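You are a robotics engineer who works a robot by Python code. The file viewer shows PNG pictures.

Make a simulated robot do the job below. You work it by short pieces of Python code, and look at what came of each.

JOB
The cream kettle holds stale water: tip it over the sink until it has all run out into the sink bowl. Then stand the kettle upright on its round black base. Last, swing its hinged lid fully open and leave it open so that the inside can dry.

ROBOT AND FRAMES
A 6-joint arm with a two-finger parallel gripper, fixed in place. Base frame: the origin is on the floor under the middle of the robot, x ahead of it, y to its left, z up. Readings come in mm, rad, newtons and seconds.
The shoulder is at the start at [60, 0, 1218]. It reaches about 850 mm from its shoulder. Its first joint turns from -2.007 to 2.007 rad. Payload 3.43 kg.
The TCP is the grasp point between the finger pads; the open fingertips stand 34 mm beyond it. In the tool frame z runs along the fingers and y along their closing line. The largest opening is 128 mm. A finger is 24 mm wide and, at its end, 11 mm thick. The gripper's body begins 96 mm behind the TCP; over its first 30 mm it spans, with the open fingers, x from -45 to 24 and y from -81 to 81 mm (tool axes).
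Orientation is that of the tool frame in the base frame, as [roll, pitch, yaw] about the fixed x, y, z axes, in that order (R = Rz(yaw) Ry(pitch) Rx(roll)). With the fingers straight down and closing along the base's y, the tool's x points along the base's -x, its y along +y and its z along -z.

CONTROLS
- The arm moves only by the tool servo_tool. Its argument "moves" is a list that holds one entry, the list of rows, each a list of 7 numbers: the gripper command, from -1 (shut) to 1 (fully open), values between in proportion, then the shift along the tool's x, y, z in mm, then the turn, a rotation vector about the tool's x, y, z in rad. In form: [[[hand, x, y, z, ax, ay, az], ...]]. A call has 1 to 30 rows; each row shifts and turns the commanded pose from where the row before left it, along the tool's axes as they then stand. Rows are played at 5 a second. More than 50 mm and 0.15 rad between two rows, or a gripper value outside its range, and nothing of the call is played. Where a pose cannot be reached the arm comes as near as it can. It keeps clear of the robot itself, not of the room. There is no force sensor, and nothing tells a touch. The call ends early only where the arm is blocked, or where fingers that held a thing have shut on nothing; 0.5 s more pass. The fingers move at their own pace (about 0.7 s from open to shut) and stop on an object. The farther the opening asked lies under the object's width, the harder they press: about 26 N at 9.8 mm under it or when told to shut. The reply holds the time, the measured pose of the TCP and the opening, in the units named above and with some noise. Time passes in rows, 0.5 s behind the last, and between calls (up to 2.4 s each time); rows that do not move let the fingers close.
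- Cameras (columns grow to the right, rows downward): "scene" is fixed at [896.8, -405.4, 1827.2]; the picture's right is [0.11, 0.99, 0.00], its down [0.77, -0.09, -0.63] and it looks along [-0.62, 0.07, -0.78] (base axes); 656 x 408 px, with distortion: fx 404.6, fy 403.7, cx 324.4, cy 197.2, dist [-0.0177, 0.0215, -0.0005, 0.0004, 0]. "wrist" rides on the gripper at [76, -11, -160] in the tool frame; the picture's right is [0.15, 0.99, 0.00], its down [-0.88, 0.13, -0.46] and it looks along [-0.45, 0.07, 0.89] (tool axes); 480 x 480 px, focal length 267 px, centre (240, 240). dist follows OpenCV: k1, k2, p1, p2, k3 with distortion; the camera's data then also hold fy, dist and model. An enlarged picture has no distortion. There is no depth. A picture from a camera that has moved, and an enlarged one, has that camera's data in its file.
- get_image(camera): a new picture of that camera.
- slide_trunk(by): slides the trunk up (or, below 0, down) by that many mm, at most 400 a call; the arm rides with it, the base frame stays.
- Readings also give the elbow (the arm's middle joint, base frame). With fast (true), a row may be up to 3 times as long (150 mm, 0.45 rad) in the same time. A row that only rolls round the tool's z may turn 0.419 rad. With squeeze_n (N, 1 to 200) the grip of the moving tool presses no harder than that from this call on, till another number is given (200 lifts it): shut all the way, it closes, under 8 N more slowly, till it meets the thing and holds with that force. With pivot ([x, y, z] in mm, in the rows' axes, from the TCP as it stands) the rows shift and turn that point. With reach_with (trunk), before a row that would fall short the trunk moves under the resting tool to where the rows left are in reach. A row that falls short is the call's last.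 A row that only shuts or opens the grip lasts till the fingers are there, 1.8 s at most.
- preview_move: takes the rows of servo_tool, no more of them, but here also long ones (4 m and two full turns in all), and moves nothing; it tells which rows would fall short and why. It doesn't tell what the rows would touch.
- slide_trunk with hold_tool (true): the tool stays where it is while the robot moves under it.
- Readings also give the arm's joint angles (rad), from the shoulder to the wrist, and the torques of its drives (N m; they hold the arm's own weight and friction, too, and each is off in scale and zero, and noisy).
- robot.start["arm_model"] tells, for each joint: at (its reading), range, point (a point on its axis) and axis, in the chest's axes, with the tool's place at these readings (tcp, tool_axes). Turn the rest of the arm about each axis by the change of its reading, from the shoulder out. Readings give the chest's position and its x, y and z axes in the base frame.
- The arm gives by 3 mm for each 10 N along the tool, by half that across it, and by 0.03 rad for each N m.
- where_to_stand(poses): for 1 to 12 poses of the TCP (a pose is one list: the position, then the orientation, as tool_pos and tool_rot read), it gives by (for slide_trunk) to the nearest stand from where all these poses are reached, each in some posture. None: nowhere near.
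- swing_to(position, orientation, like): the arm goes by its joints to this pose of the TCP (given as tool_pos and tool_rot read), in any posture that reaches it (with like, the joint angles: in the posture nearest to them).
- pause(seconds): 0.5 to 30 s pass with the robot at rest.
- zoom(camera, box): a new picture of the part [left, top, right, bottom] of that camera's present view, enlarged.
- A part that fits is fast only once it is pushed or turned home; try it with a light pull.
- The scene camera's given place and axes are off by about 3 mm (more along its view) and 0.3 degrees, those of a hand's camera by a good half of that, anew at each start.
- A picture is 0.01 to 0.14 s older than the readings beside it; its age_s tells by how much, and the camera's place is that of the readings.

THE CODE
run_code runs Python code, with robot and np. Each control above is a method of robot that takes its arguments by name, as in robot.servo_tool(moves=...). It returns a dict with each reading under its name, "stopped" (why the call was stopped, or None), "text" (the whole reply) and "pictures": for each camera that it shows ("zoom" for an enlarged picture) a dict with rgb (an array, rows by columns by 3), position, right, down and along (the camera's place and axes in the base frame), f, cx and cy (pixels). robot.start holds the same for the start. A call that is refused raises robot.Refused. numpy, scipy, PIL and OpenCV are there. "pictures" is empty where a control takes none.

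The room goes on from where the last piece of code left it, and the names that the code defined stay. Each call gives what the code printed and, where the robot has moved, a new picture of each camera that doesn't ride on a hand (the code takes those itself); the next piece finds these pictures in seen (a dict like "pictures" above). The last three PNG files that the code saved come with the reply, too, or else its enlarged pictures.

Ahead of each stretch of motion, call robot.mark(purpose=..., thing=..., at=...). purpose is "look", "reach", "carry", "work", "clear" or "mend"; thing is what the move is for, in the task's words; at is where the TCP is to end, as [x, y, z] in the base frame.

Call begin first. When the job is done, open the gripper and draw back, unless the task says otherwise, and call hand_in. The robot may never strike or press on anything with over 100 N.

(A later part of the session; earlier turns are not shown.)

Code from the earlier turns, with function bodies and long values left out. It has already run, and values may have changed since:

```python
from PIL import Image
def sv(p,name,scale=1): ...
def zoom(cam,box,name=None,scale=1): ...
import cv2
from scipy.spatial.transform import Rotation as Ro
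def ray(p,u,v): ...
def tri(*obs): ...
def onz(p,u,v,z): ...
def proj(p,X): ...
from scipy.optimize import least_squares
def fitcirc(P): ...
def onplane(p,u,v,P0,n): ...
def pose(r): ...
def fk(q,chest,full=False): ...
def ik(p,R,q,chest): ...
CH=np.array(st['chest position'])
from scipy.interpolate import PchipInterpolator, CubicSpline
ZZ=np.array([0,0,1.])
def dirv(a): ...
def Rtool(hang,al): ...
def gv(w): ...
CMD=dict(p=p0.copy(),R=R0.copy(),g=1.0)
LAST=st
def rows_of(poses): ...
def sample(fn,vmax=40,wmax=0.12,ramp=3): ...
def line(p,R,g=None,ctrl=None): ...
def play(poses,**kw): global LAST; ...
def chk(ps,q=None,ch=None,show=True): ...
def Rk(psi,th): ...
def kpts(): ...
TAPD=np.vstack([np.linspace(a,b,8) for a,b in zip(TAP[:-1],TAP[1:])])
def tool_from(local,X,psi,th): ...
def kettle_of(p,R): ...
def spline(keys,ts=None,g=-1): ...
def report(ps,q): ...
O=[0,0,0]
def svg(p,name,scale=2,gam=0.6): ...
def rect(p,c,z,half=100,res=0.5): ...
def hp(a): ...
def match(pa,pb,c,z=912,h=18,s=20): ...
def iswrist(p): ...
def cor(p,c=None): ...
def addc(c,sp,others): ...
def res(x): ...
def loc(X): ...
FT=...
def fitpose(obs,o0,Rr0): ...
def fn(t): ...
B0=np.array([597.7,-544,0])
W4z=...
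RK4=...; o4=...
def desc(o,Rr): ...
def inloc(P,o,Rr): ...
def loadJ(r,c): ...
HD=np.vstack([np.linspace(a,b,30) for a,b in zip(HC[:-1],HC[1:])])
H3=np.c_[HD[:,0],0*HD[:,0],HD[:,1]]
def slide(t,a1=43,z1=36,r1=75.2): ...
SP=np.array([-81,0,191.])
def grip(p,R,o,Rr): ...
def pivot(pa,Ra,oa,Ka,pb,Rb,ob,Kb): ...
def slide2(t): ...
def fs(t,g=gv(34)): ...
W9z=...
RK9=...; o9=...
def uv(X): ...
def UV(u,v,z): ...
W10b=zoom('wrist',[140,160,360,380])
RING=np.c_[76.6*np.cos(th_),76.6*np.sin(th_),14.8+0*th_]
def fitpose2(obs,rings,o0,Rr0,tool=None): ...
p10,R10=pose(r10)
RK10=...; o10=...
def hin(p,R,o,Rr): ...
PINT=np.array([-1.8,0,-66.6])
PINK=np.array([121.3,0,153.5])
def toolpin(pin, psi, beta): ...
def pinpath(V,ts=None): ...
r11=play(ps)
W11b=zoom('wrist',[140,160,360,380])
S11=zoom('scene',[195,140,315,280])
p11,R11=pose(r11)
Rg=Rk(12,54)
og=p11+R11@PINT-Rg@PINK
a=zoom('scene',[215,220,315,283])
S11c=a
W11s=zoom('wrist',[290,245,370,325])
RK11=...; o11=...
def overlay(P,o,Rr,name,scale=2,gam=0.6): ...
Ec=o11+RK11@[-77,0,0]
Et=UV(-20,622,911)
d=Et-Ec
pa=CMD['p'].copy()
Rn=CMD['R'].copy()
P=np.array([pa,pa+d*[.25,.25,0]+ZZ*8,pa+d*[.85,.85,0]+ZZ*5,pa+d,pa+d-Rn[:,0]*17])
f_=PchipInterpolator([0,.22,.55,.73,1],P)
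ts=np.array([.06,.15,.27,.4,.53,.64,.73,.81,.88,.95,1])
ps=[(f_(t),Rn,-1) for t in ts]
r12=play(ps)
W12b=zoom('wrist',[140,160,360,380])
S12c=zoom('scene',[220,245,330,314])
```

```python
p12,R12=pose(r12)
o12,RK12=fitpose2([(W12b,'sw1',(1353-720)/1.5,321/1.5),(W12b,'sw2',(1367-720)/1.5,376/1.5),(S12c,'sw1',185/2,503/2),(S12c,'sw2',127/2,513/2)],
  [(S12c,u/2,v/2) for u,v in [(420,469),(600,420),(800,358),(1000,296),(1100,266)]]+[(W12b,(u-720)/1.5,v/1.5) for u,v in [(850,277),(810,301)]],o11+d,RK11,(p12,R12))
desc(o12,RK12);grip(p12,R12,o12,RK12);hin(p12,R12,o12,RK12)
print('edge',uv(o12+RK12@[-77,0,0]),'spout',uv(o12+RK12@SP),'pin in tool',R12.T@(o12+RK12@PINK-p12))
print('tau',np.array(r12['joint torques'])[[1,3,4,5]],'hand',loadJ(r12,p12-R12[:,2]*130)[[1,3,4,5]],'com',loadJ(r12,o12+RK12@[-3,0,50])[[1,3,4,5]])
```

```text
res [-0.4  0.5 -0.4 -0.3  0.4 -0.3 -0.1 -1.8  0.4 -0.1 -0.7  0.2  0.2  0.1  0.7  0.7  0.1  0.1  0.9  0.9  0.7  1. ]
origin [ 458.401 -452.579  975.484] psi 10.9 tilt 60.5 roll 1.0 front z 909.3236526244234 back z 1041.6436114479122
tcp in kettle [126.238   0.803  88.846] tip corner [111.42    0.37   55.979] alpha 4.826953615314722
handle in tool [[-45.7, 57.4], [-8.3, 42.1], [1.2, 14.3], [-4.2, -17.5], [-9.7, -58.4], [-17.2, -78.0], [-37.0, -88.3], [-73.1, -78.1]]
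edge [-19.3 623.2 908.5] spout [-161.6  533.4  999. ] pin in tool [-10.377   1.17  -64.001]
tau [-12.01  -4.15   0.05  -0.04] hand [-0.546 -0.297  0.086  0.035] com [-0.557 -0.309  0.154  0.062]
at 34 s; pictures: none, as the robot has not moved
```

```python
E0=o12+RK12@[-77,0,0];PSI=12.0
pin12=o12+RK12@PINK;EL=np.array([-77,0,0.])
E1=pin12-Rk(PSI,60.5)@(PINK-EL);print(uv(E1))
off0=CMD['R'].T@(pin12-CMD['p']);print(off0)
fo=PchipInterpolator([60.5,71,80,90,120],np.array([np.r_[off0,3.5],[7,1,-72,16],[1,1,-68,18],[0.5,1,-67,18],[0.5,1,-67,18]]))
FL=np.array([-71,0,68.])
def pinw(th):
    if th<=95: return E1+Rk(PSI,th)@(PINK-EL)
    return E1+Rk(PSI,95)@(FL-EL)+Rk(PSI,th)@(PINK-FL)
def tip(th):
    v=fo(th);R=Rk(PSI,th)@Rtool(0,v[3]);return pinw(th)-R@v[:3],R,-1
ths=np.r_[62,64.5,67.5,70.5,73,75,np.arange(76.5,86.1,1.35)]
ps=[tip(t) for t in ths];chk(ps[::3]+[tip(t) for t in (95,105,115)])
pv=robot.preview_move(moves=[rows_of(ps+[tip(t) for t in (95,105,115)])])['text'];print(pv)
if pv.startswith('every'):
    robot.mark(purpose='work',thing='cream kettle',at=[float(x) for x in tip(114)[0].round(1)])
    r13=play(ps)
    W13b=zoom('wrist',[140,140,360,360]);svg(W13b,'b.png');S13=zoom('scene',[170,150,330,300]);svg(S13,'a.png',gam=0.6)
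```

```text
[-20.5 624.8 908.4]
[ -4.971  -0.171 -71.268]
[ 439. -458. 1117.] [1.234 0.887 0.    1.204 1.086 1.192 1.184] 0.0
[ 398. -466. 1099.] [1.306 0.893 0.    1.24  1.053 1.217 1.12 ] 0.0
[ 377. -470. 1098.] [1.365 0.919 0.    1.25  1.106 1.278 1.042] 0.0
[ 364. -473. 1097.] [1.406 0.949 0.    1.247 1.15  1.331 0.986] 0.0
[ 350. -476. 1093.] [1.447 0.994 0.    1.233 1.194 1.389 0.931] 0.0
[ 319. -483. 1077.] [1.533 1.146 0.    1.148 1.288 1.547 0.831] 0.0
[ 290. -489. 1068.] [1.597 1.308 0.    1.008 1.371 1.707 0.806] 0.0
[ 264. -494. 1054.] [1.641 1.519 0.    0.775 1.477 1.861 0.852] 0.0
every row is in reach
t 37.0 pos [ 345.3 -475.7 1091.2] err [-0.626  1.064 -0.103] roterr(tool) [ 0.072 -0.456  0.032] w 23.5 
 q [1.461, 0.998, 0.0, 1.244, 1.201, 1.405, 0.909] tau [0.63, -17.5, -0.48, -6.22, 1.44, 1.32, 0.15] chest [0.3, 0.6, 1216.7]
None 2.18 times; it has an f, cx and cy of its own (480, 480, 3) 583.3 218.2 218.2
None 2.73 times; it has an f, cx and cy of its own (412, 656, 3) 1104.3 531.6 129.3
at 37 s; pictures: scene, b.png, a.png
```

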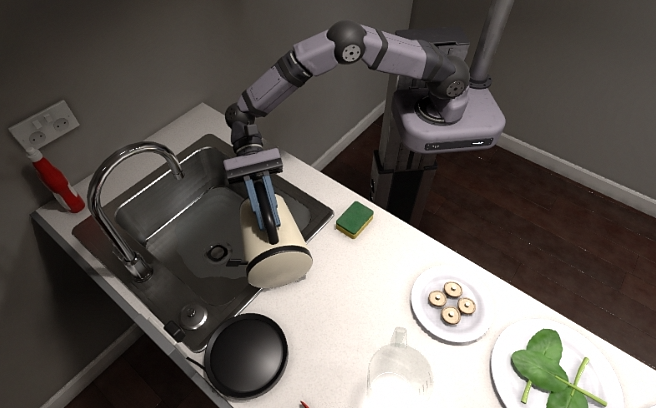

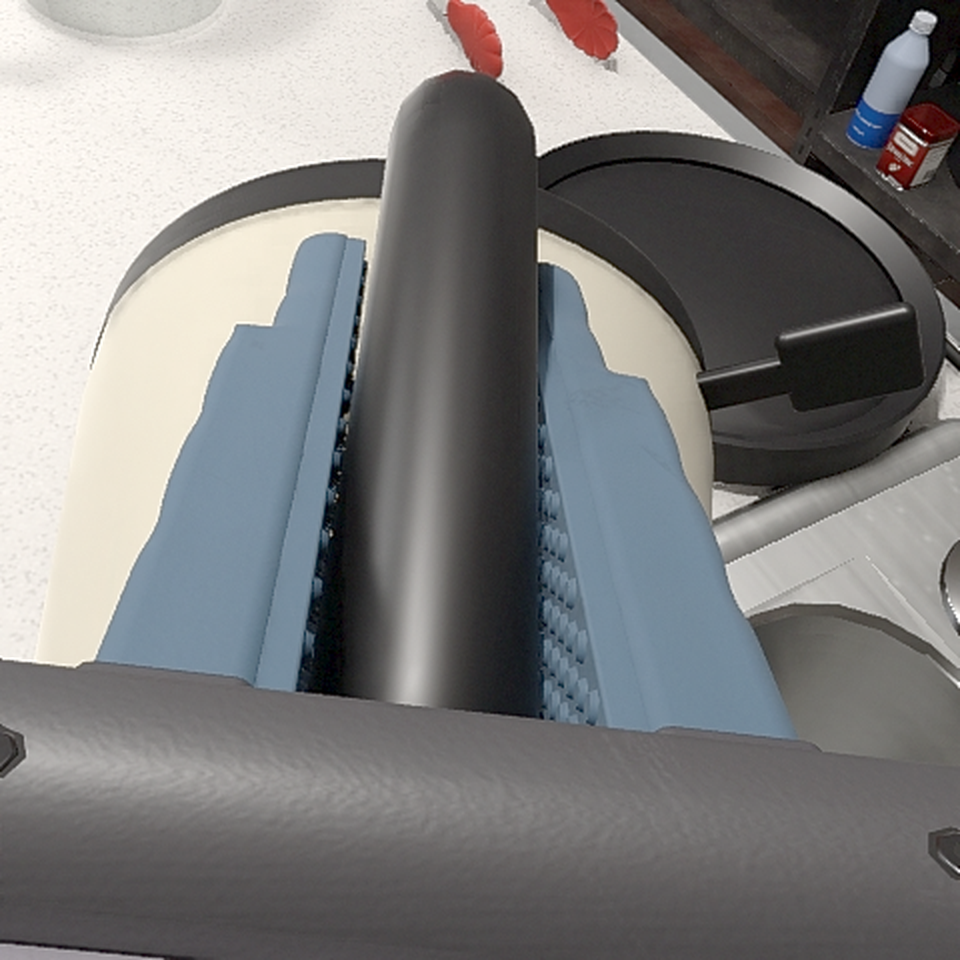

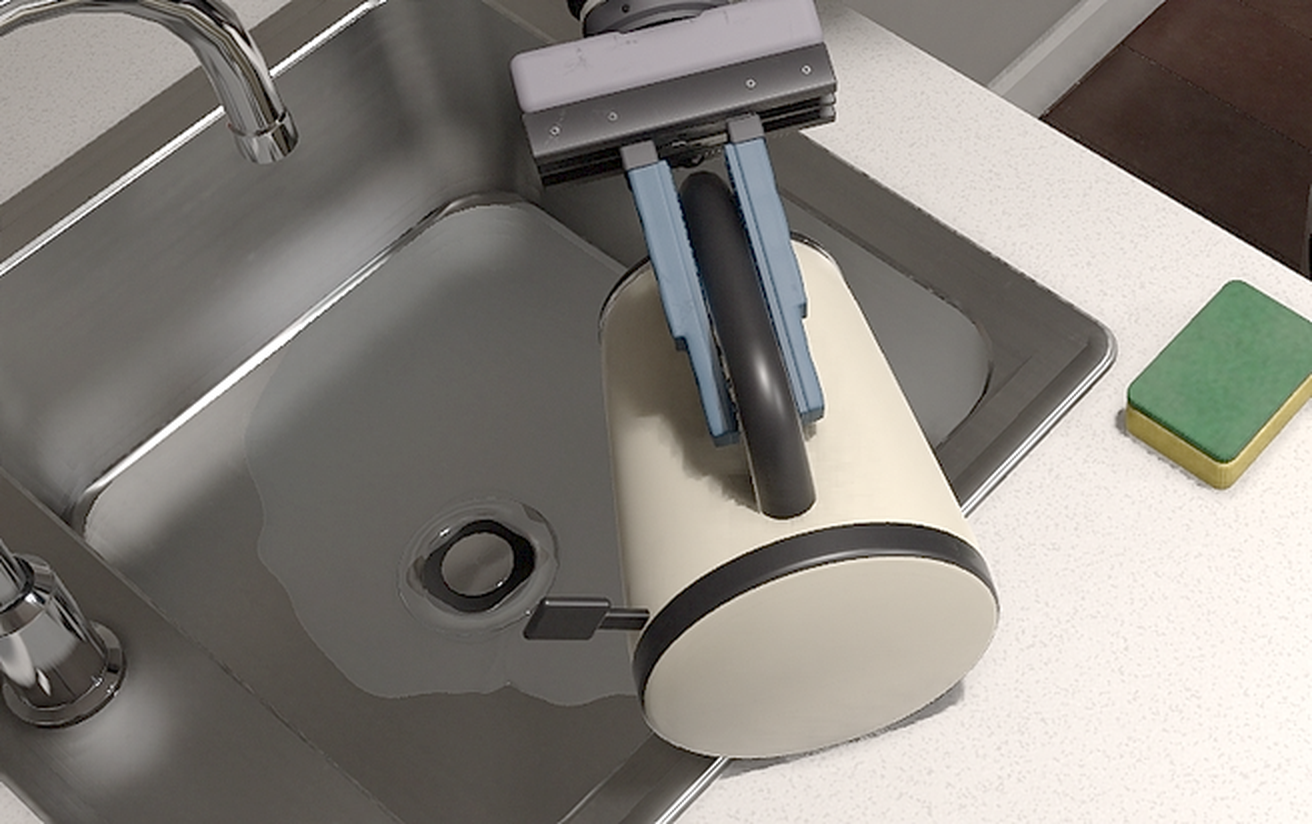

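```python
p13,R13=pose(r13);Rg=Rk(12,87);og=E1-Rg@EL
o13,RK13=fitpose2([(W13b,'sw1',911/2,309/2),(W13b,'sw2',922/2,383/2),(S13,'sw1',544/2,598/2),(S13,'sw2',525/2,631/2)],
  [(S13,u/2,v/2) for u,v in [(690,585),(770,540),(860,523),(940,531)]]+[(W13b,u/2,v/2) for u,v in [(370,197),(250,213),(150,270),(560,234),(650,297)]],og,Rg,(p13,R13))
desc(o13,RK13);grip(p13,R13,o13,RK13);hin(p13,R13,o13,RK13)
print('edge',uv(o13+RK13@[-77,0,0]),'spout',uv(o13+RK13@SP),'pin in tool',R13.T@(o13+RK13@PINK-p13))
print('tau',np.array(r13['joint torques'])[[1,3,4,5]],'hand',loadJ(r13,p13-R13[:,2]*130)[[1,3,4,5]],'pin',loadJ(r13,o13+RK13@PINK)[[1,3,4,5]])
overlay(S13,o13,RK13,'b.png')
```

```text
res [-0.1 -0.2  0.  -0.2  1.1 -0.8  0.8 -2.1 -0.   0.9 -0.9 -0.4  1.3  1.5  0.1  0.2  0.1  0.1  1.3  1.1  1.   0.3 -0.   1.6]
origin [ 438.467 -456.68   991.232] psi -160.7 tilt 87.0 roll 172.8 front z 915.3357364381307 back z 1067.1289862302451
tcp in kettle [104.744   1.53   89.787] tip corner [79.289  1.391 64.252] alpha 25.470119523815004
handle in tool [[-2.7, 61.4], [26.9, 33.9], [25.9, 4.6], [9.7, -23.2], [-9.9, -59.7], [-23.8, -75.3], [-46.0, -78.0], [-76.1, -55.7]]
edge [ -1.2 634.7 914.3] spout [-162.3  533.1  900.5] pin in tool [-12.461   1.615 -64.637]
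tau [-17.5   -6.22   1.44   1.32] hand [-0.517 -0.248  0.087  0.069] pin [-0.513 -0.244  0.131  0.102]
at 37 s; pictures: b.png
```

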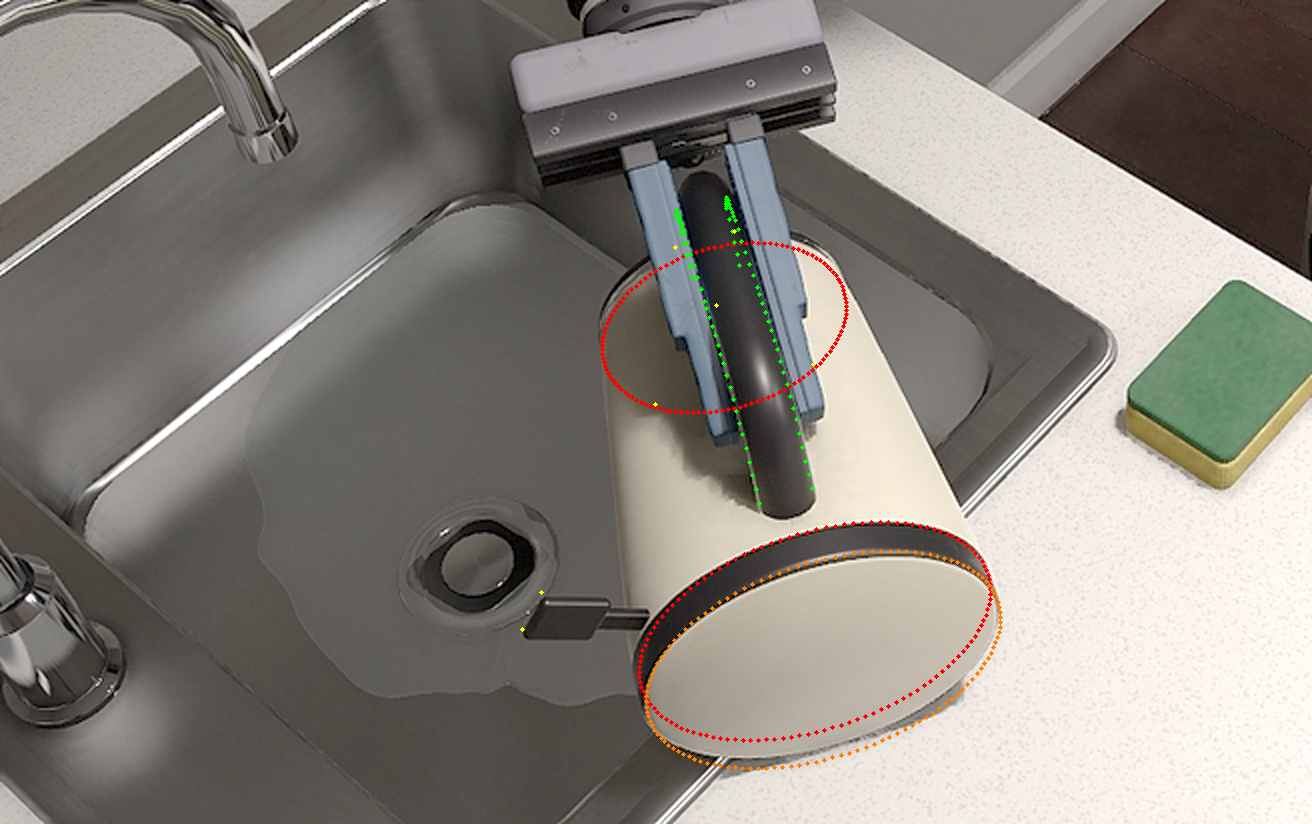

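```python
C0=o13+RK13@[-69,0,85];pa,Ra=CMD['p'].copy(),CMD['R'].copy();axis=-dirv(PSI+90)
def tip2(dth):
    Q=Ro.from_rotvec(axis*np.radians(dth)).as_matrix();return C0+Q@(pa-C0),Q@Ra,-1
ds=np.r_[1,2.2,3.6,5.2,7,9,11,13,15,17,19,20.8,22.2,23]
ps=[tip2(t) for t in ds];chk(ps[::4]+ps[-1:])
pv=robot.preview_move(moves=[rows_of(ps)])['text'];print(pv)
for p,R,g in ps[::4]+ps[-1:]:
    Rr=R@R13.T@RK13;o=p+R@R13.T@(o13-p13);q,_=ik(p,R,LAST['joint angles'],CH)
    P=np.vstack([o+kpts()[:128]@Rr.T,[p+R@[x,y,z] for x in (-50,30,100) for y in (-85,0,85) for z in (-96,-150,-200)]])
    print('wrist',uv(fk(q,CH,True)[2][5]),'tap',np.linalg.norm(P[:,None]-TAPD[None],axis=2).min()-14,'spout',uv(o+Rr@SP))
```

```text
[ 343. -477. 1091.] [1.469 1.017 0.    1.228 1.216 1.424 0.903] 0.0
[ 325. -481. 1088.] [1.518 1.09  0.    1.185 1.27  1.517 0.854] 0.0
[ 302. -486. 1082.] [1.573 1.207 0.    1.097 1.337 1.644 0.816] 0.0
[ 283. -490. 1073.] [1.613 1.335 0.    0.98  1.4   1.757 0.811] 0.0
[ 281. -491. 1072.] [1.617 1.35  0.    0.964 1.408 1.769 0.813] 0.0
every row is in reach
wrist [-285.8  456.2 1181.2] tap 71.68630953783618 spout [-161.1  535.4  898. ]
wrist [-307.9  442.3 1153.6] tap 68.73103970540433 spout [-158.9  536.8  887.4]
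wrist [-333.3  426.2 1112.7] tap 73.54179812906862 spout [-154.5  539.6  873.7]
wrist [-351.9  414.5 1072.7] tap 69.23566771132401 spout [-149.2  542.9  862.1]
wrist [-353.7  413.3 1068.1] tap 68.93831419646267 spout [-148.5  543.4  860.9]
at 40 s; pictures: scene
```

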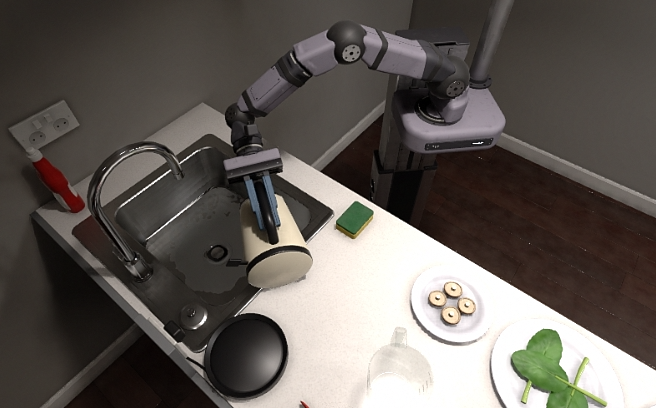

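```python
robot.mark(purpose='work',thing='cream kettle',at=[float(x) for x in ps[-1][0].round(1)])
r14=play(ps)
W14b=zoom('wrist',[140,120,380,360]);svg(W14b,'b.png');S14=zoom('scene',[170,150,330,300]);svg(S14,'a.png',gam=0.6)
r14b=robot.pause(seconds=2.5);print(r14b['time'],r14b['joint torques'],r14b['tool_pos'])
S14b=zoom('scene',[170,150,330,300]);svg(S14b,'c.png',gam=0.6)
```

```text
t 42.9 pos [ 279.3 -489.1 1072.7] err [-1.404  1.528  0.406] roterr(tool) [-0.048 -0.562 -0.028] w 23.5 
 q [1.62, 1.335, 0.0, 0.986, 1.398, 1.761, 0.805] tau [-0.77, -17.39, -0.47, -4.55, 1.02, 1.13, 0.11] chest [-0.3, -0.8, 1217.2]
None 2.00 times; it has an f, cx and cy of its own (480, 480, 3) 534.7 200.0 240.0
None 2.73 times; it has an f, cx and cy of its own (412, 656, 3) 1104.3 531.6 129.3
45.6 [-1.22, -16.58, -0.52, -4.47, 0.83, 1.03, 0.14] [279.4, -488.8, 1072.9]
None 2.73 times; it has an f, cx and cy of its own (412, 656, 3) 1104.3 531.6 129.3
at 46 s; pictures: scene, b.png, a.png, c.png
```

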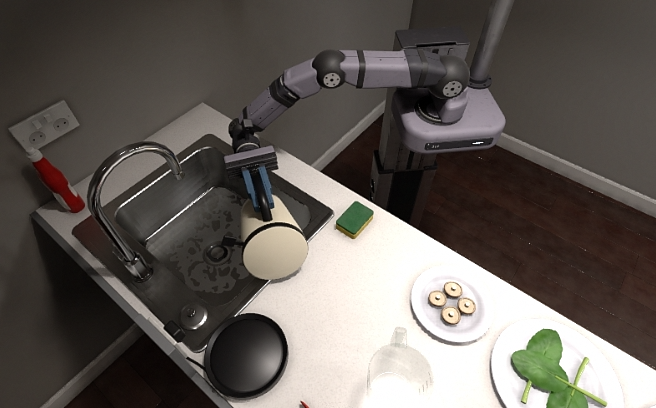

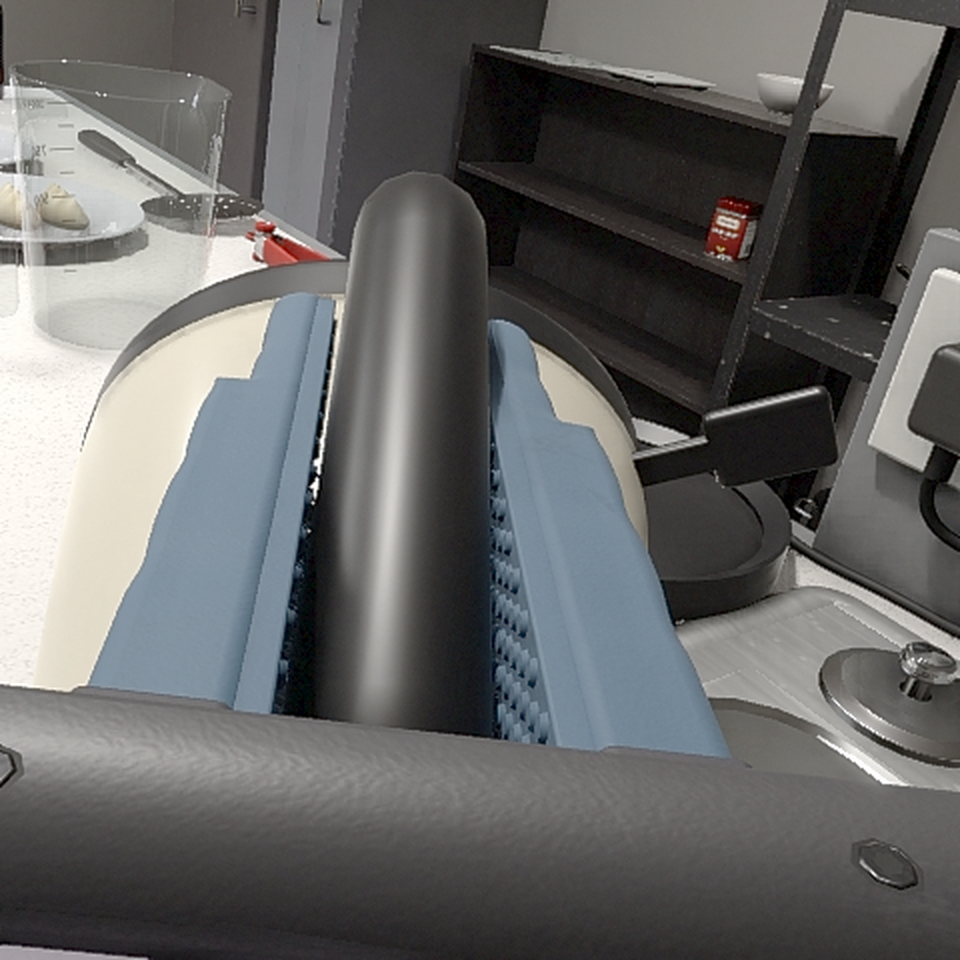

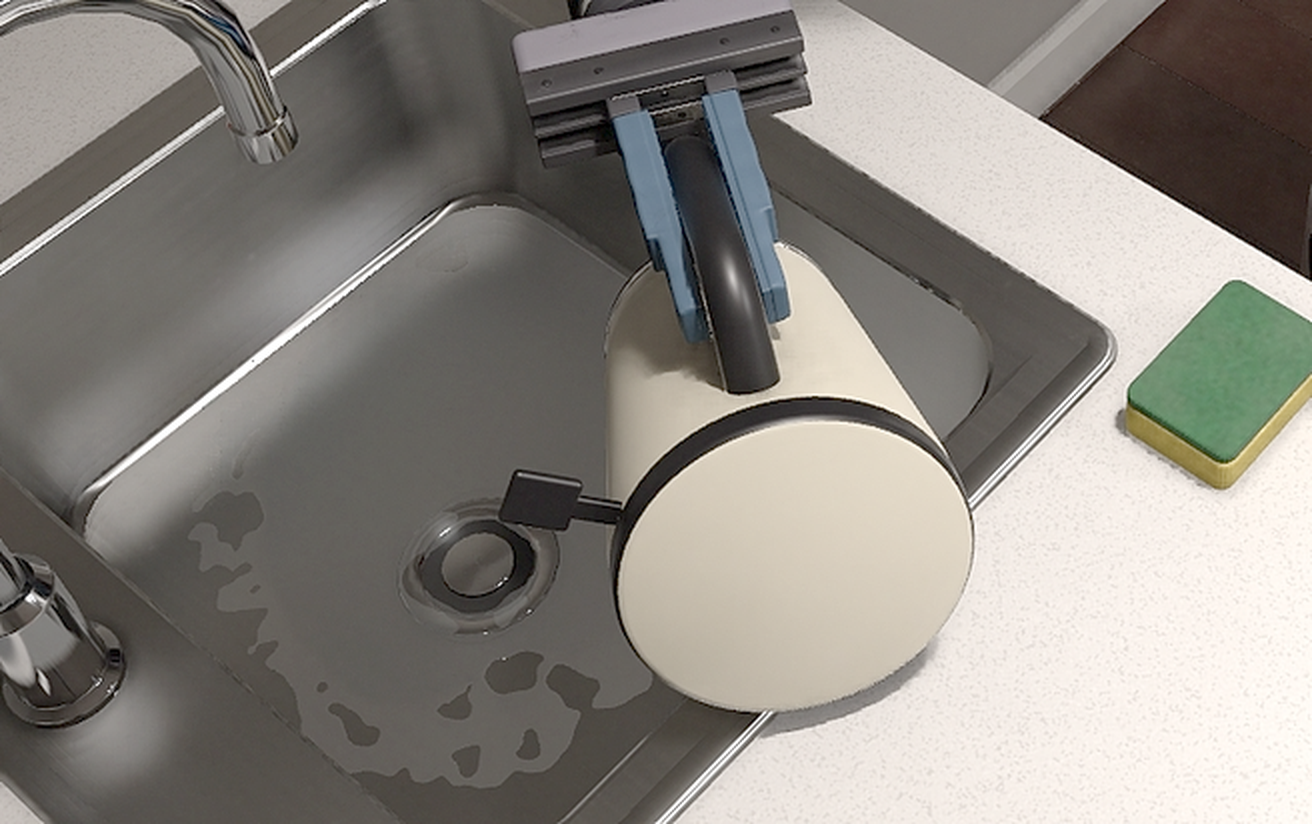

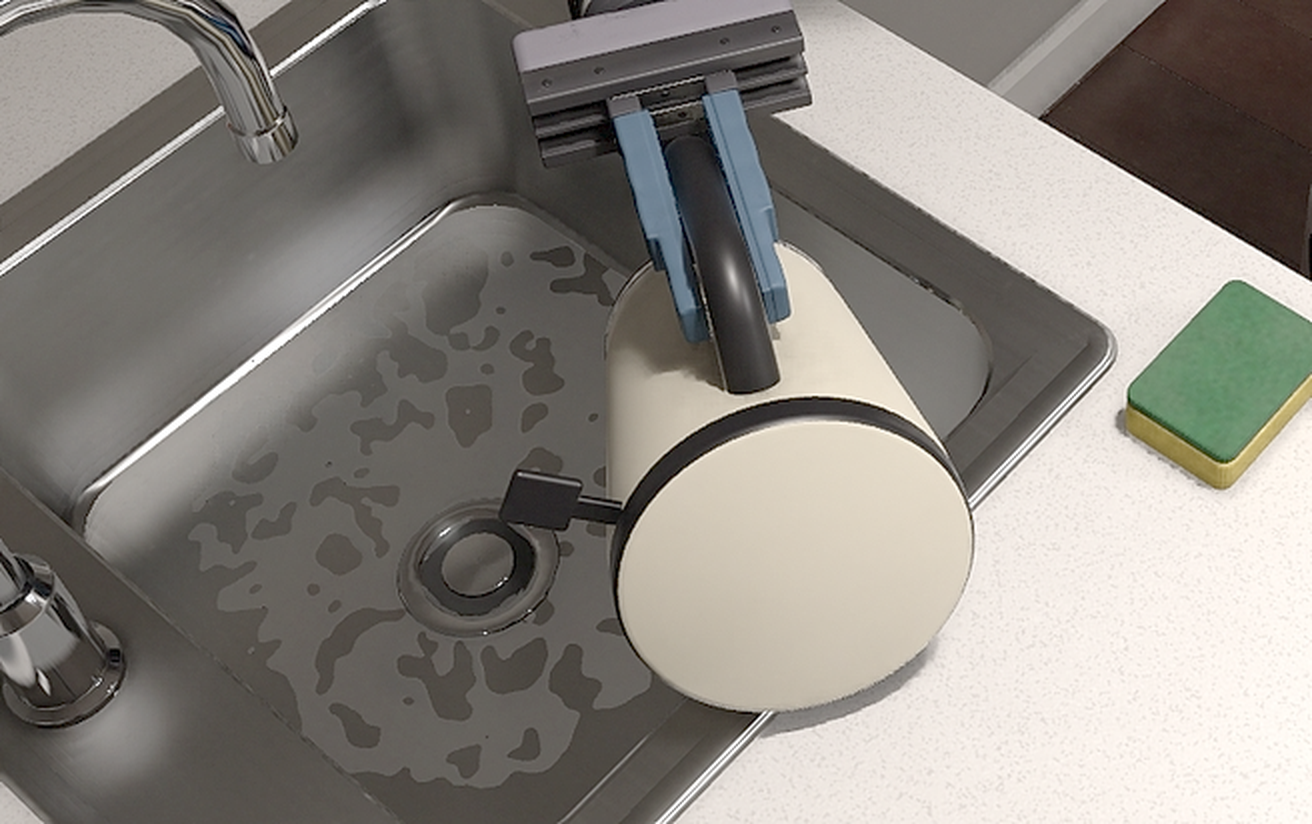

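```python
p14,R14=pose(r14);Rg=R14@R13.T@RK13;og=p14+R14@R13.T@(o13-p13)
o14,RK14=fitpose2([(W14b,'sw1',826/2,391/2),(W14b,'sw2',835/2,459/2),(S14,'sw1',517/2,471/2),(S14,'sw2',501/2,515/2)],
  [(S14,u/2,v/2) for u,v in [(660,459),(730,413),(820,397),(890,413)]]+[(W14b,u/2,v/2) for u,v in [(260,302),(190,325),(130,365),(540,344),(590,383)]],og,Rg,(p14,R14))
print('tilt',np.degrees(np.arccos(RK14[2,2])));grip(p14,R14,o14,RK14);hin(p14,R14,o14,RK14);PINT=R14.T@(o14+RK14@PINK-p14);print(PINT);PINT[1]=0.5
def vof(p,R):
    y=-R[:,1];psi=np.degrees(np.arctan2(y[1],y[0]))-90;z=R[:,2];return np.r_[p+R@PINT,psi,np.degrees(np.arctan2(z@dirv(psi),-z[2]))]
def vk(l,X,psi,th,al): return np.r_[np.array(X)+Rk(psi,th)@(PINK-np.array(l)),psi,th-al]
V=[vof(*tip2(t)[:2]) for t in (23,11,0)]+[vk(EL,UV(-2,634,910),12,76,25),vk(EL,UV(-2,632,912),13,58,25),vk(EL,UV(-10,590,932),32,42,31),vk(EL,UV(-10,600,937),68,20,31),vk(O,UV(40,600,945),108,0,32)]
V=np.array(V);print(V)
d=np.maximum(np.linalg.norm(np.diff(V[:,:3],axis=0),axis=1)/25,np.linalg.norm(np.diff(V[:,3:],axis=0),axis=1)/5.5)
ps=sample(pinpath(V,np.r_[0,np.cumsum(d)]),vmax=22,wmax=0.118,ramp=2);print(len(ps))
GR=dict(t=PINK-Rtool(0,31)@PINT,R=Rtool(0,31));print(GR['t']+GR['R']@[-12,0,34])
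report(ps[::2]+ps[-1:],LAST['joint angles']);print(robot.preview_move(moves=[rows_of(ps[::2]+ps[-1:])])['text'])
```

```text
res [-0.3 -0.9 -0.2  0.1  0.9 -0.5  1.1 -2.3 -0.2  1.3 -0.6 -0.7  1.5  0.9  0.4  0.4  0.3  0.8  1.1  1.2  1.2  0.1 -0.2  1.8]
tilt 114.57989205600985
tcp in kettle [110.787   1.857  88.222] tip corner [85.908  1.857 62.125] alpha 24.19160272741435
handle in tool [[-10.2, 62.4], [19.9, 35.6], [19.7, 6.2], [4.1, -22.0], [-14.7, -58.8], [-28.2, -74.8], [-50.4, -78.0], [-81.0, -56.3]]
[-17.165   1.765 -63.855]
[[ 218.635 -504.332 1054.073   12.      90.95 ]
 [ 249.392 -497.794 1080.957   12.      78.95 ]
 [ 281.835 -490.898 1099.366   12.      67.95 ]
 [ 342.339 -476.332 1139.545   12.      51.   ]
 [ 415.255 -459.553 1161.511   13.      33.   ]
 [ 442.529 -405.757 1178.761   32.      11.   ]
 [ 461.778 -312.485 1149.065   68.     -11.   ]
 [ 409.956 -286.317 1098.5    108.     -32.   ]]
29
[75.328  0.5   66.962]
tcp [ 287. -489. 1075.] spout [ 290. -489.  865.] tilt 120 zmin 865 tap 70 [1.6  1.31 1.01 1.39 1.73 0.81] 0.0
tcp [ 318. -483. 1086.] spout [ 282. -491.  880.] tilt 109 zmin 880 tap 69 [1.54 1.13 1.16 1.29 1.56 0.84] 0.0
tcp [ 357. -474. 1095.] spout [ 276. -492.  902.] tilt 95 zmin 902 tap 72 [1.43 0.97 1.25 1.17 1.36 0.96] 0.0
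tcp [ 396. -465. 1111.] spout [ 278. -490.  940.] tilt 84 zmin 922 tap 77 [1.3  0.85 1.25 1.01 1.22 1.17] 0.0
tcp [ 438. -456. 1116.] spout [ 290. -489.  970.] tilt 73 zmin 917 tap 111 [1.16 0.84 1.13 0.8  1.15 1.44] 0.0
tcp [ 466. -442. 1118.] spout [ 293. -486. 1009.] tilt 60 zmin 917 tap 164 [1.02 0.88 0.94 0.52 1.2  1.71] 0.0
tcp [ 469. -415. 1120.] spout [ 288. -491. 1044.] tilt 50 zmin 924 tap 170 [0.93 0.89 0.85 0.33 1.33 1.75] 0.0
tcp [ 467. -388. 1119.] spout [ 295. -499. 1073.] tilt 41 zmin 932 tap 176 [0.84 0.87 0.87 0.18 1.38 1.7 ] 0.0
tcp [ 466. -357. 1111.] spout [ 315. -501. 1092.] tilt 34 zmin 936 tap 184 [0.74 0.8  1.01 0.05 1.33 1.63] 0.0
tcp [ 465. -327. 1098.] spout [ 346. -499. 1104.] tilt 27 zmin 936 tap 201 [ 0.65  0.72  1.19 -0.07  1.23  1.56] 0.0
tcp [ 463. -309. 1084.] spout [ 382. -500. 1114.] tilt 21 zmin 937 tap 223 [ 0.57  0.66  1.35 -0.2   1.11  1.5 ] 0.0
tcp [ 457. -304. 1072.] spout [ 416. -503. 1125.] tilt 14 zmin 940 tap 245 [ 0.52  0.6   1.52 -0.34  0.95  1.45] 0.0
tcp [ 443. -302. 1058.] spout [ 444. -498. 1133.] tilt 8 zmin 944 tap 265 [ 0.49  0.53  1.74 -0.53  0.75  1.45] 0.0
tcp [ 425. -303. 1043.] spout [ 465. -486. 1138.] tilt 2 zmin 947 tap 273 [ 0.5   0.46  1.97 -0.84  0.52  1.56] 0.0
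tcp [ 415. -305. 1035.] spout [ 472. -478. 1140.] tilt 1 zmin 946 tap 276 [ 0.52  0.43  2.08 -1.1   0.41  1.72] 0.0
tcp [ 415. -305. 1035.] spout [ 472. -478. 1140.] tilt 1 zmin 946 tap 276 [ 0.52  0.43  2.08 -1.1   0.41  1.72] 0.0
every row is in reach
at 46 s; pictures: scene
```

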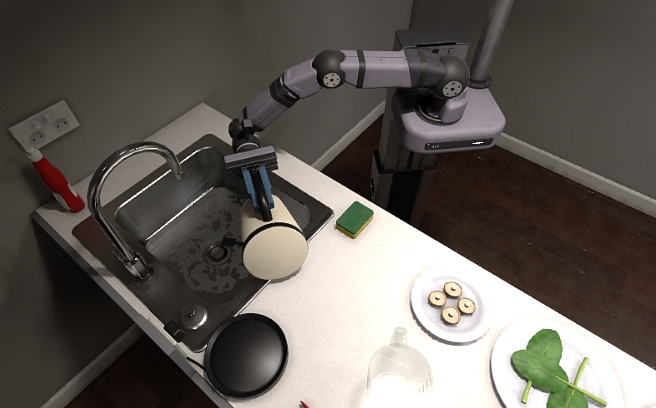

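```python
def hd_(P,u,v,o,Rr):
    a,d=ray(inloc(P,o,Rr),u,v);D=np.linalg.norm(np.cross(H3-a,d),axis=1);return round(D.min(),1),HD[D.argmin()].round(0).tolist()
for n,P,u,v,o,Rr in [('r4',W4z,478/2,137/2,o4,RK4),('r9',W9z,342/1.5,87/1.5,o9,RK9),('r10',W10b,440/2,82/2,o10,RK10),('r11',W11b,428/2,204/2,o11,RK11),('r12',W12b,325/1.5,124/1.5,o12,RK12),('r13',W13b,462/2,70/2,o13,RK13),('r14',W14b,420/2,171/2,o14,RK14)]:
    print(n,hd_(P,u,v,o,Rr))
print('scene top r13',hd_(S13,703/2,171/2,o13,RK13),'bottom',hd_(S13,788/2,519/2,o13,RK13),'r14',hd_(S14,688/2,137/2,o14,RK14))
Wa=zoom('wrist',[200,225,290,315]);svg(Wa,'a.png',gam=0.45)
Sa=zoom('scene',[215,160,305,230]);svg(Sa,'b.png',gam=0.5)
Sb=zoom('scene',[212,215,316,283]);svg(Sb,'c.png',gam=0.8)
```

```text
r4 (np.float64(10.4), [114.0, 48.0])
r9 (np.float64(12.1), [114.0, 48.0])
r10 (np.float64(13.0), [114.0, 48.0])
r11 (np.float64(14.7), [126.0, 74.0])
r12 (np.float64(15.6), [126.0, 74.0])
r13 (np.float64(14.5), [114.0, 48.0])
r14 (np.float64(16.6), [114.0, 48.0])
scene top r13 (np.float64(14.2), [116.0, 168.0]) bottom (np.float64(9.5), [76.0, 36.0]) r14 (np.float64(20.1), [116.0, 168.0])
None 5.33 times; it has an f, cx and cy of its own (480, 480, 3) 1425.9 213.3 80.0
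None 5.86 times; it has an f, cx and cy of its own (412, 656, 3) 2372.1 706.1 218.5
None 6.02 times; it has an f, cx and cy of its own (412, 656, 3) 2436.0 692.3 -107.5
at 46 s; pictures: a.png, b.png, c.png
```

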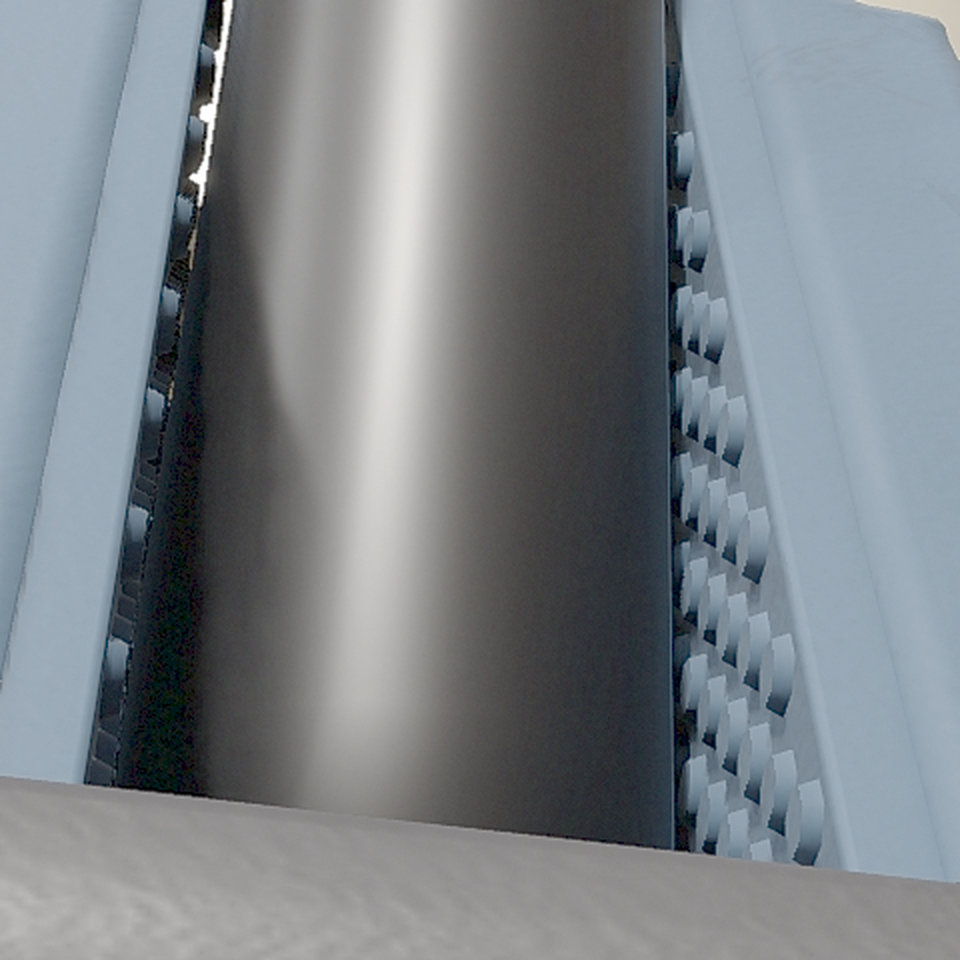

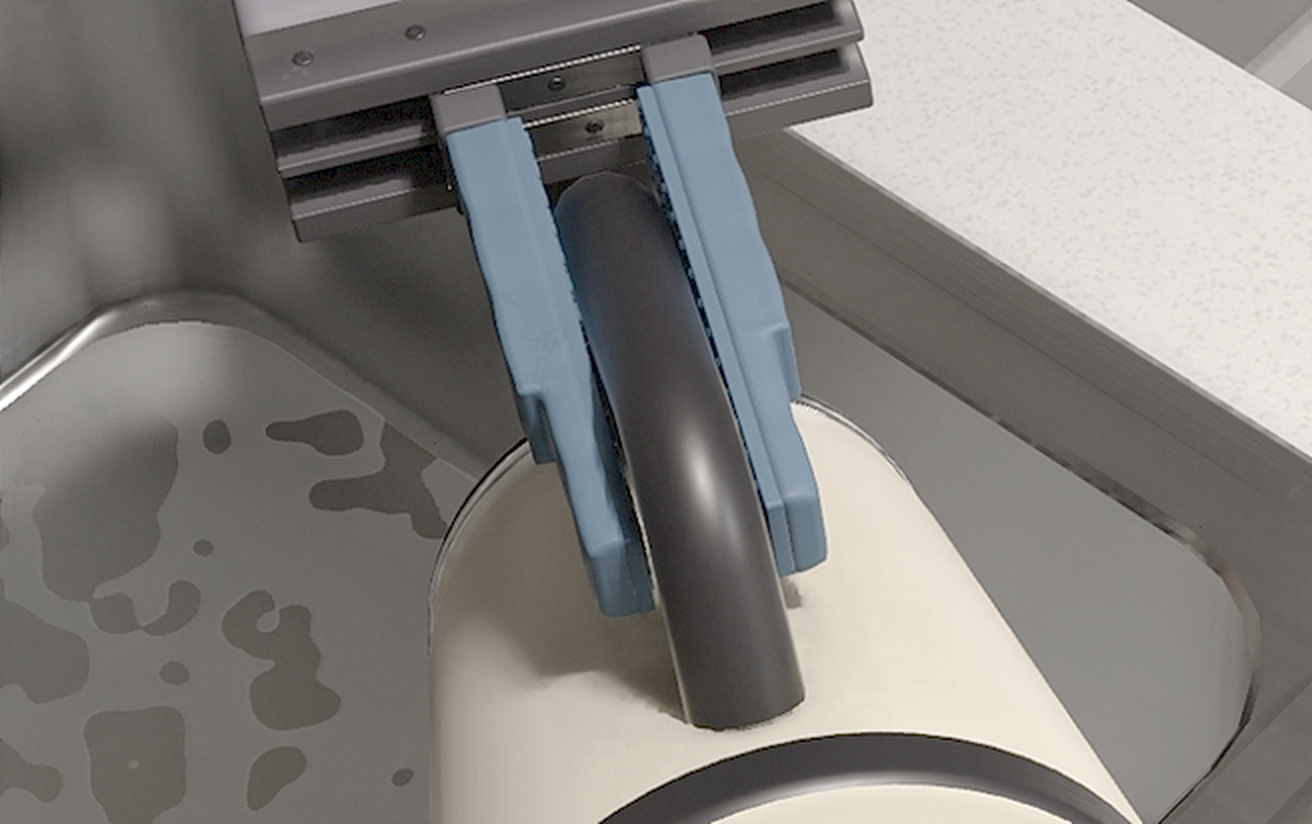

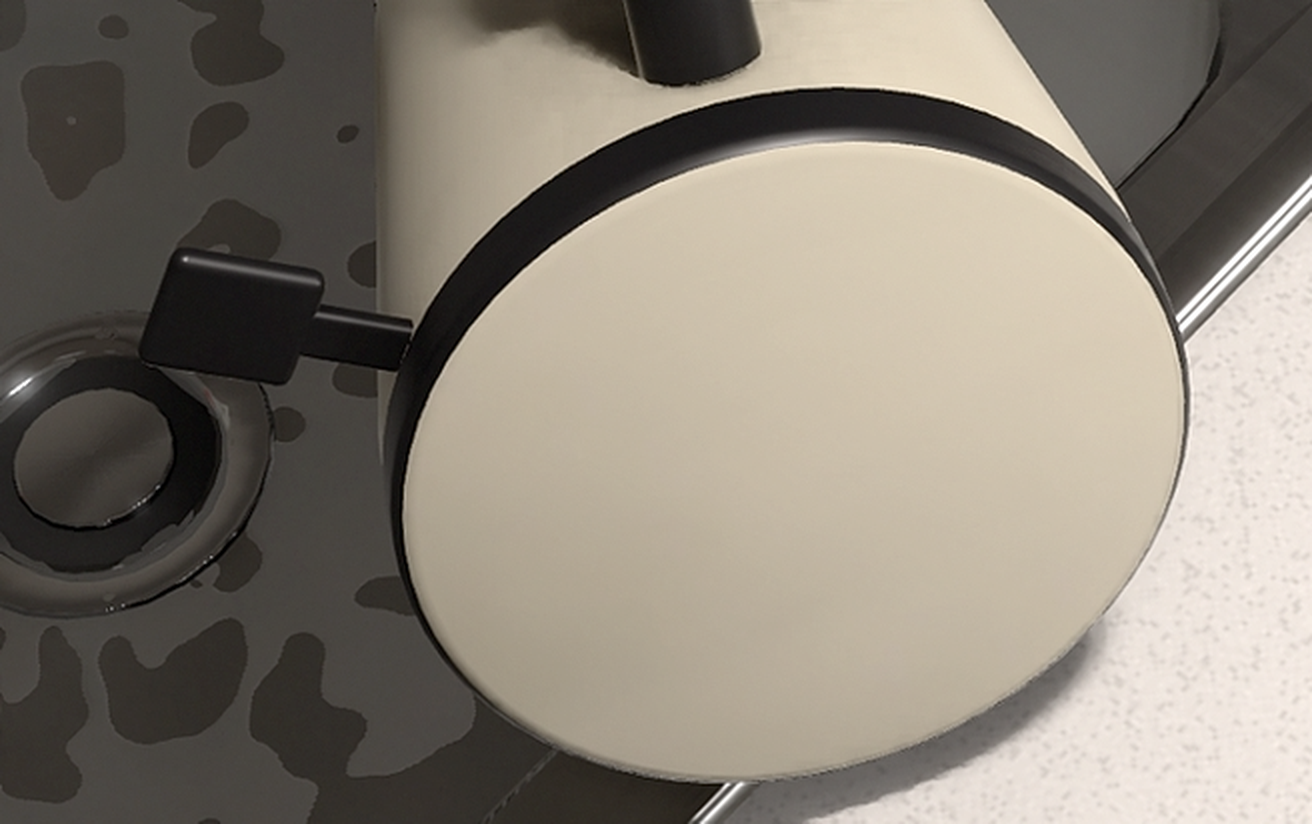

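```python
def fitpose3(obs,rings,tubes,o0,Rr0,tool):
    def f(x):
        Rr=Rr0@Ro.from_rotvec(x[3:]*1e-2).as_matrix();o=o0+x[:3];out=[]
        for P,k,u,v in obs:
            a,d=ray(cor(P),u,v);out+=list(np.cross(o+Rr@FT[k]-a,d)*(1 if iswrist(P) else 0.5))
        for P,u,v in rings:
            a,d=ray(cor(P),u,v);C=o+RING@Rr.T;D=np.linalg.norm(np.cross(C-a,d),axis=1);D[((RING*[1,1,0])@Rr.T)@d>15]=99;out.append(D.min()*0.4)
        for P,u,v in tubes:
            a,d=ray(cor(P),u,v);out.append(1.5*(np.linalg.norm(np.cross(o+H3@Rr.T-a,d),axis=1).min()-12))
        p,R=tool;out+=[30*Rr[:,0]@R[:,1],100*Rr[:,2]@R[:,1],(o+Rr@[122,0,130]-p)@R[:,1]]
        return np.array(out)
    s=least_squares(f,np.zeros(6));print('res',s.fun.round(1))
    return o0+s.x[:3],Rr0@Ro.from_rotvec(s.x[3:]*1e-2).as_matrix()
o14,RK14=fitpose3([(W14b,'sw1',826/2,391/2),(W14b,'sw2',835/2,459/2),(Sb,'sw1',178/2,250/2),(Sb,'sw2',140/2,348/2)],
  [(Sb,u/2,v/2) for u,v in [(500,222),(650,124),(840,87),(1000,121)]]+[(W14b,u/2,v/2) for u,v in [(260,302),(190,325),(130,365),(540,344),(590,383)]],[(W14b,420/2,171/2),(Sa,605/2,172/2)],o14,RK14,(p14,R14))
print('tilt',np.degrees(np.arccos(RK14[2,2])));grip(p14,R14,o14,RK14);hin(p14,R14,o14,RK14);print(R14.T@(o14+RK14@PINK-p14))
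o13,RK13=fitpose3([(W13b,'sw1',911/2,309/2),(W13b,'sw2',922/2,383/2),(S13,'sw1',544/2,598/2),(S13,'sw2',525/2,631/2)],
  [(S13,u/2,v/2) for u,v in [(690,585),(770,540),(860,523),(940,531)]]+[(W13b,u/2,v/2) for u,v in [(370,197),(250,213),(150,270),(560,234),(650,297)]],[(W13b,462/2,70/2),(S13,703/2,171/2)],o13,RK13,(p13,R13))
print('tilt',np.degrees(np.arccos(RK13[2,2])));grip(p13,R13,o13,RK13);print(R13.T@(o13+RK13@PINK-p13),uv(o13+RK13@EL))
ox,Rx=fitpose3([(W11b,'sw1',(1346-720)/1.5,352/1.5),(W11b,'sw2',(1362-720)/1.5,409/1.5),(S11c,'sw1',173/2,569/2),(S11c,'sw2',112/2,583/2)],
  [(S11c,u/2,v/2) for u,v in [(420,538),(600,489),(800,432),(1000,372),(1150,327)]]+[(W11b,(u-720)/1.5,v/1.5) for u,v in [(835,321),(795,352)]],[(W11b,428/2,204/2)],o11,RK11,(p11,R11))
print('tilt',np.degrees(np.arccos(Rx[2,2])));grip(p11,R11,ox,Rx);print(R11.T@(ox+Rx@PINK-p11))
```

```text
res [-0.2 -0.2 -0.5  0.1  0.5 -0.1  0.3 -1.  -0.   0.3 -0.7 -0.   0.6  0.6  0.5  0.3  0.4  0.5  0.5  0.4  0.6  0.4 -0.2  0.1 -0.8  1. ]
tilt 110.27263708044089
tcp in kettle [104.943   1.229  91.7  ] tip corner [82.093  1.359 63.809] alpha 19.886746858668523
handle in tool [[-8.2, 62.7], [23.9, 38.2], [25.8, 8.9], [12.4, -20.3], [-3.6, -58.5], [-15.8, -75.4], [-37.7, -80.3], [-69.9, -61.0]]
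[ -5.646   0.801 -63.685]
res [-0.1 -0.1 -0.1 -0.2  0.6 -0.5  0.3 -0.9 -0.   0.5 -0.7 -0.1  0.6  1.   0.4  0.2  0.2  0.2  0.5  0.4  0.5  0.3 -0.3  0.2 -0.7  0.9]
tilt 90.67292529963765
tcp in kettle [102.037   0.997  91.889] tip corner [77.622  1.019 65.357] alpha 23.181064723678226
[ -6.551   0.699 -64.223] [ -5.4 632.  913.3]
res [-0.3  0.2 -0.3  0.  -0.   0.   0.1 -0.5  0.1  0.1 -0.6  0.1  0.1  0.3  0.5  0.4  0.1  0.1  0.3  0.1  0.3  0.1  0.2]
tilt 55.47007577719619
tcp in kettle [129.688   0.278  92.987] tip corner [118.71    0.105  58.644] alpha -1.7122078922590207
[ -6.579   0.266 -60.736]
at 46 s; pictures: none, as the robot has not moved
```

```python
PINT=np.array([-6,0.5,-64.])
GR=dict(t=PINK-Rtool(0,28.5)@PINT,R=Rtool(0,28.5));print(GR['t']+GR['R']@[-12,0,34])
V=np.array([vof(*tip2(t)[:2]) for t in (23,11,0)]+[vk(EL,UV(-5,632,910),12,75,23),vk(EL,UV(-5,628,912),14,58,23),vk(EL,UV(-5,595,933),35,41,28.5),vk(EL,UV(0,640,942),74,19,28.5),vk(O,UV(42,650,958),112,0,29.5)])
d=np.maximum(np.linalg.norm(np.diff(V[:,:3],axis=0),axis=1)/25,np.linalg.norm(np.diff(V[:,3:],axis=0),axis=1)/5.5)
ps=sample(pinpath(V,np.r_[0,np.cumsum(d)]),vmax=22,wmax=0.114,ramp=2);print(len(ps))
report(ps[::3]+ps[-1:],LAST['joint angles']);pv=robot.preview_move(moves=[rows_of(ps[::2]+ps[-1:])])['text'];print(pv)
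if pv.startswith('every') and len(ps)<=30:
    robot.mark(purpose='carry',thing='cream kettle',at=[float(x) for x in tool_from(np.zeros(3),B0+ZZ*930,134,0)[0].round(1)])
    r15=play(ps)
    W15=zoom('wrist',[110,90,420,400]);svg(W15,'b.png');S15=zoom('scene',[220,200,380,350]);svg(S15,'a.png',gam=0.7)
```

```text
[69.266  0.5   70.239]
29
tcp [ 287. -489. 1075.] spout [ 282. -491.  874.] tilt 117 zmin 874 tap 70 [1.6  1.31 1.   1.39 1.73 0.81] 0.0
tcp [ 336. -479. 1089.] spout [ 272. -493.  898.] tilt 100 zmin 898 tap 71 [1.49 1.05 1.21 1.24 1.46 0.88] 0.0
tcp [ 396. -464. 1107.] spout [ 274. -491.  948.] tilt 80 zmin 920 tap 78 [1.29 0.86 1.25 1.   1.2  1.17] 0.0
tcp [ 453. -446. 1113.] spout [ 290. -489. 1002.] tilt 62 zmin 916 tap 142 [1.08 0.86 1.03 0.62 1.17 1.59] 0.0
tcp [ 465. -408. 1118.] spout [ 295. -495. 1053.] tilt 47 zmin 926 tap 175 [0.93 0.89 0.87 0.33 1.34 1.67] 0.0
tcp [ 471. -372. 1114.] spout [ 325. -508. 1090.] tilt 36 zmin 936 tap 183 [0.79 0.87 0.88 0.13 1.39 1.58] 0.0
tcp [ 480. -338. 1100.] spout [ 380. -513. 1108.] tilt 26 zmin 939 tap 212 [ 0.66  0.8   1.04 -0.04  1.29  1.45] 0.0
tcp [ 482. -332. 1085.] spout [ 439. -525. 1125.] tilt 17 zmin 943 tap 250 [ 0.58  0.73  1.23 -0.21  1.12  1.3 ] 0.0
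tcp [ 471. -341. 1070.] spout [ 486. -529. 1141.] tilt 8 zmin 952 tap 268 [ 0.56  0.63  1.51 -0.39  0.83  1.17] 0.0
tcp [ 451. -348. 1055.] spout [ 512. -514. 1151.] tilt 0 zmin 960 tap 275 [ 0.59  0.52  1.81 -0.64  0.49  1.15] 0.0
tcp [ 448. -348. 1053.] spout [ 514. -511. 1153.] tilt 1 zmin 959 tap 275 [ 0.6   0.51  1.85 -0.69  0.44  1.17] 0.0
every row is in reach
t 52.0 pos [ 446.6 -347.2 1051.3] err [-1.118  0.982 -1.543] roterr(tool) [0.741 1.197 0.132] w 23.5 
 q [0.599, 0.51, 0.0, 1.838, -0.653, 0.464, 1.133] tau [-0.37, -17.17, -0.53, -8.33, -1.16, -1.2, 0.11] chest [1.1, -0.2, 1217.4]
None 1.55 times; it has an f, cx and cy of its own (480, 480, 3) 414.0 201.3 232.3
None 2.73 times; it has an f, cx and cy of its own (412, 656, 3) 1104.3 394.9 -7.9
at 52 s; pictures: scene, b.png, a.png
```

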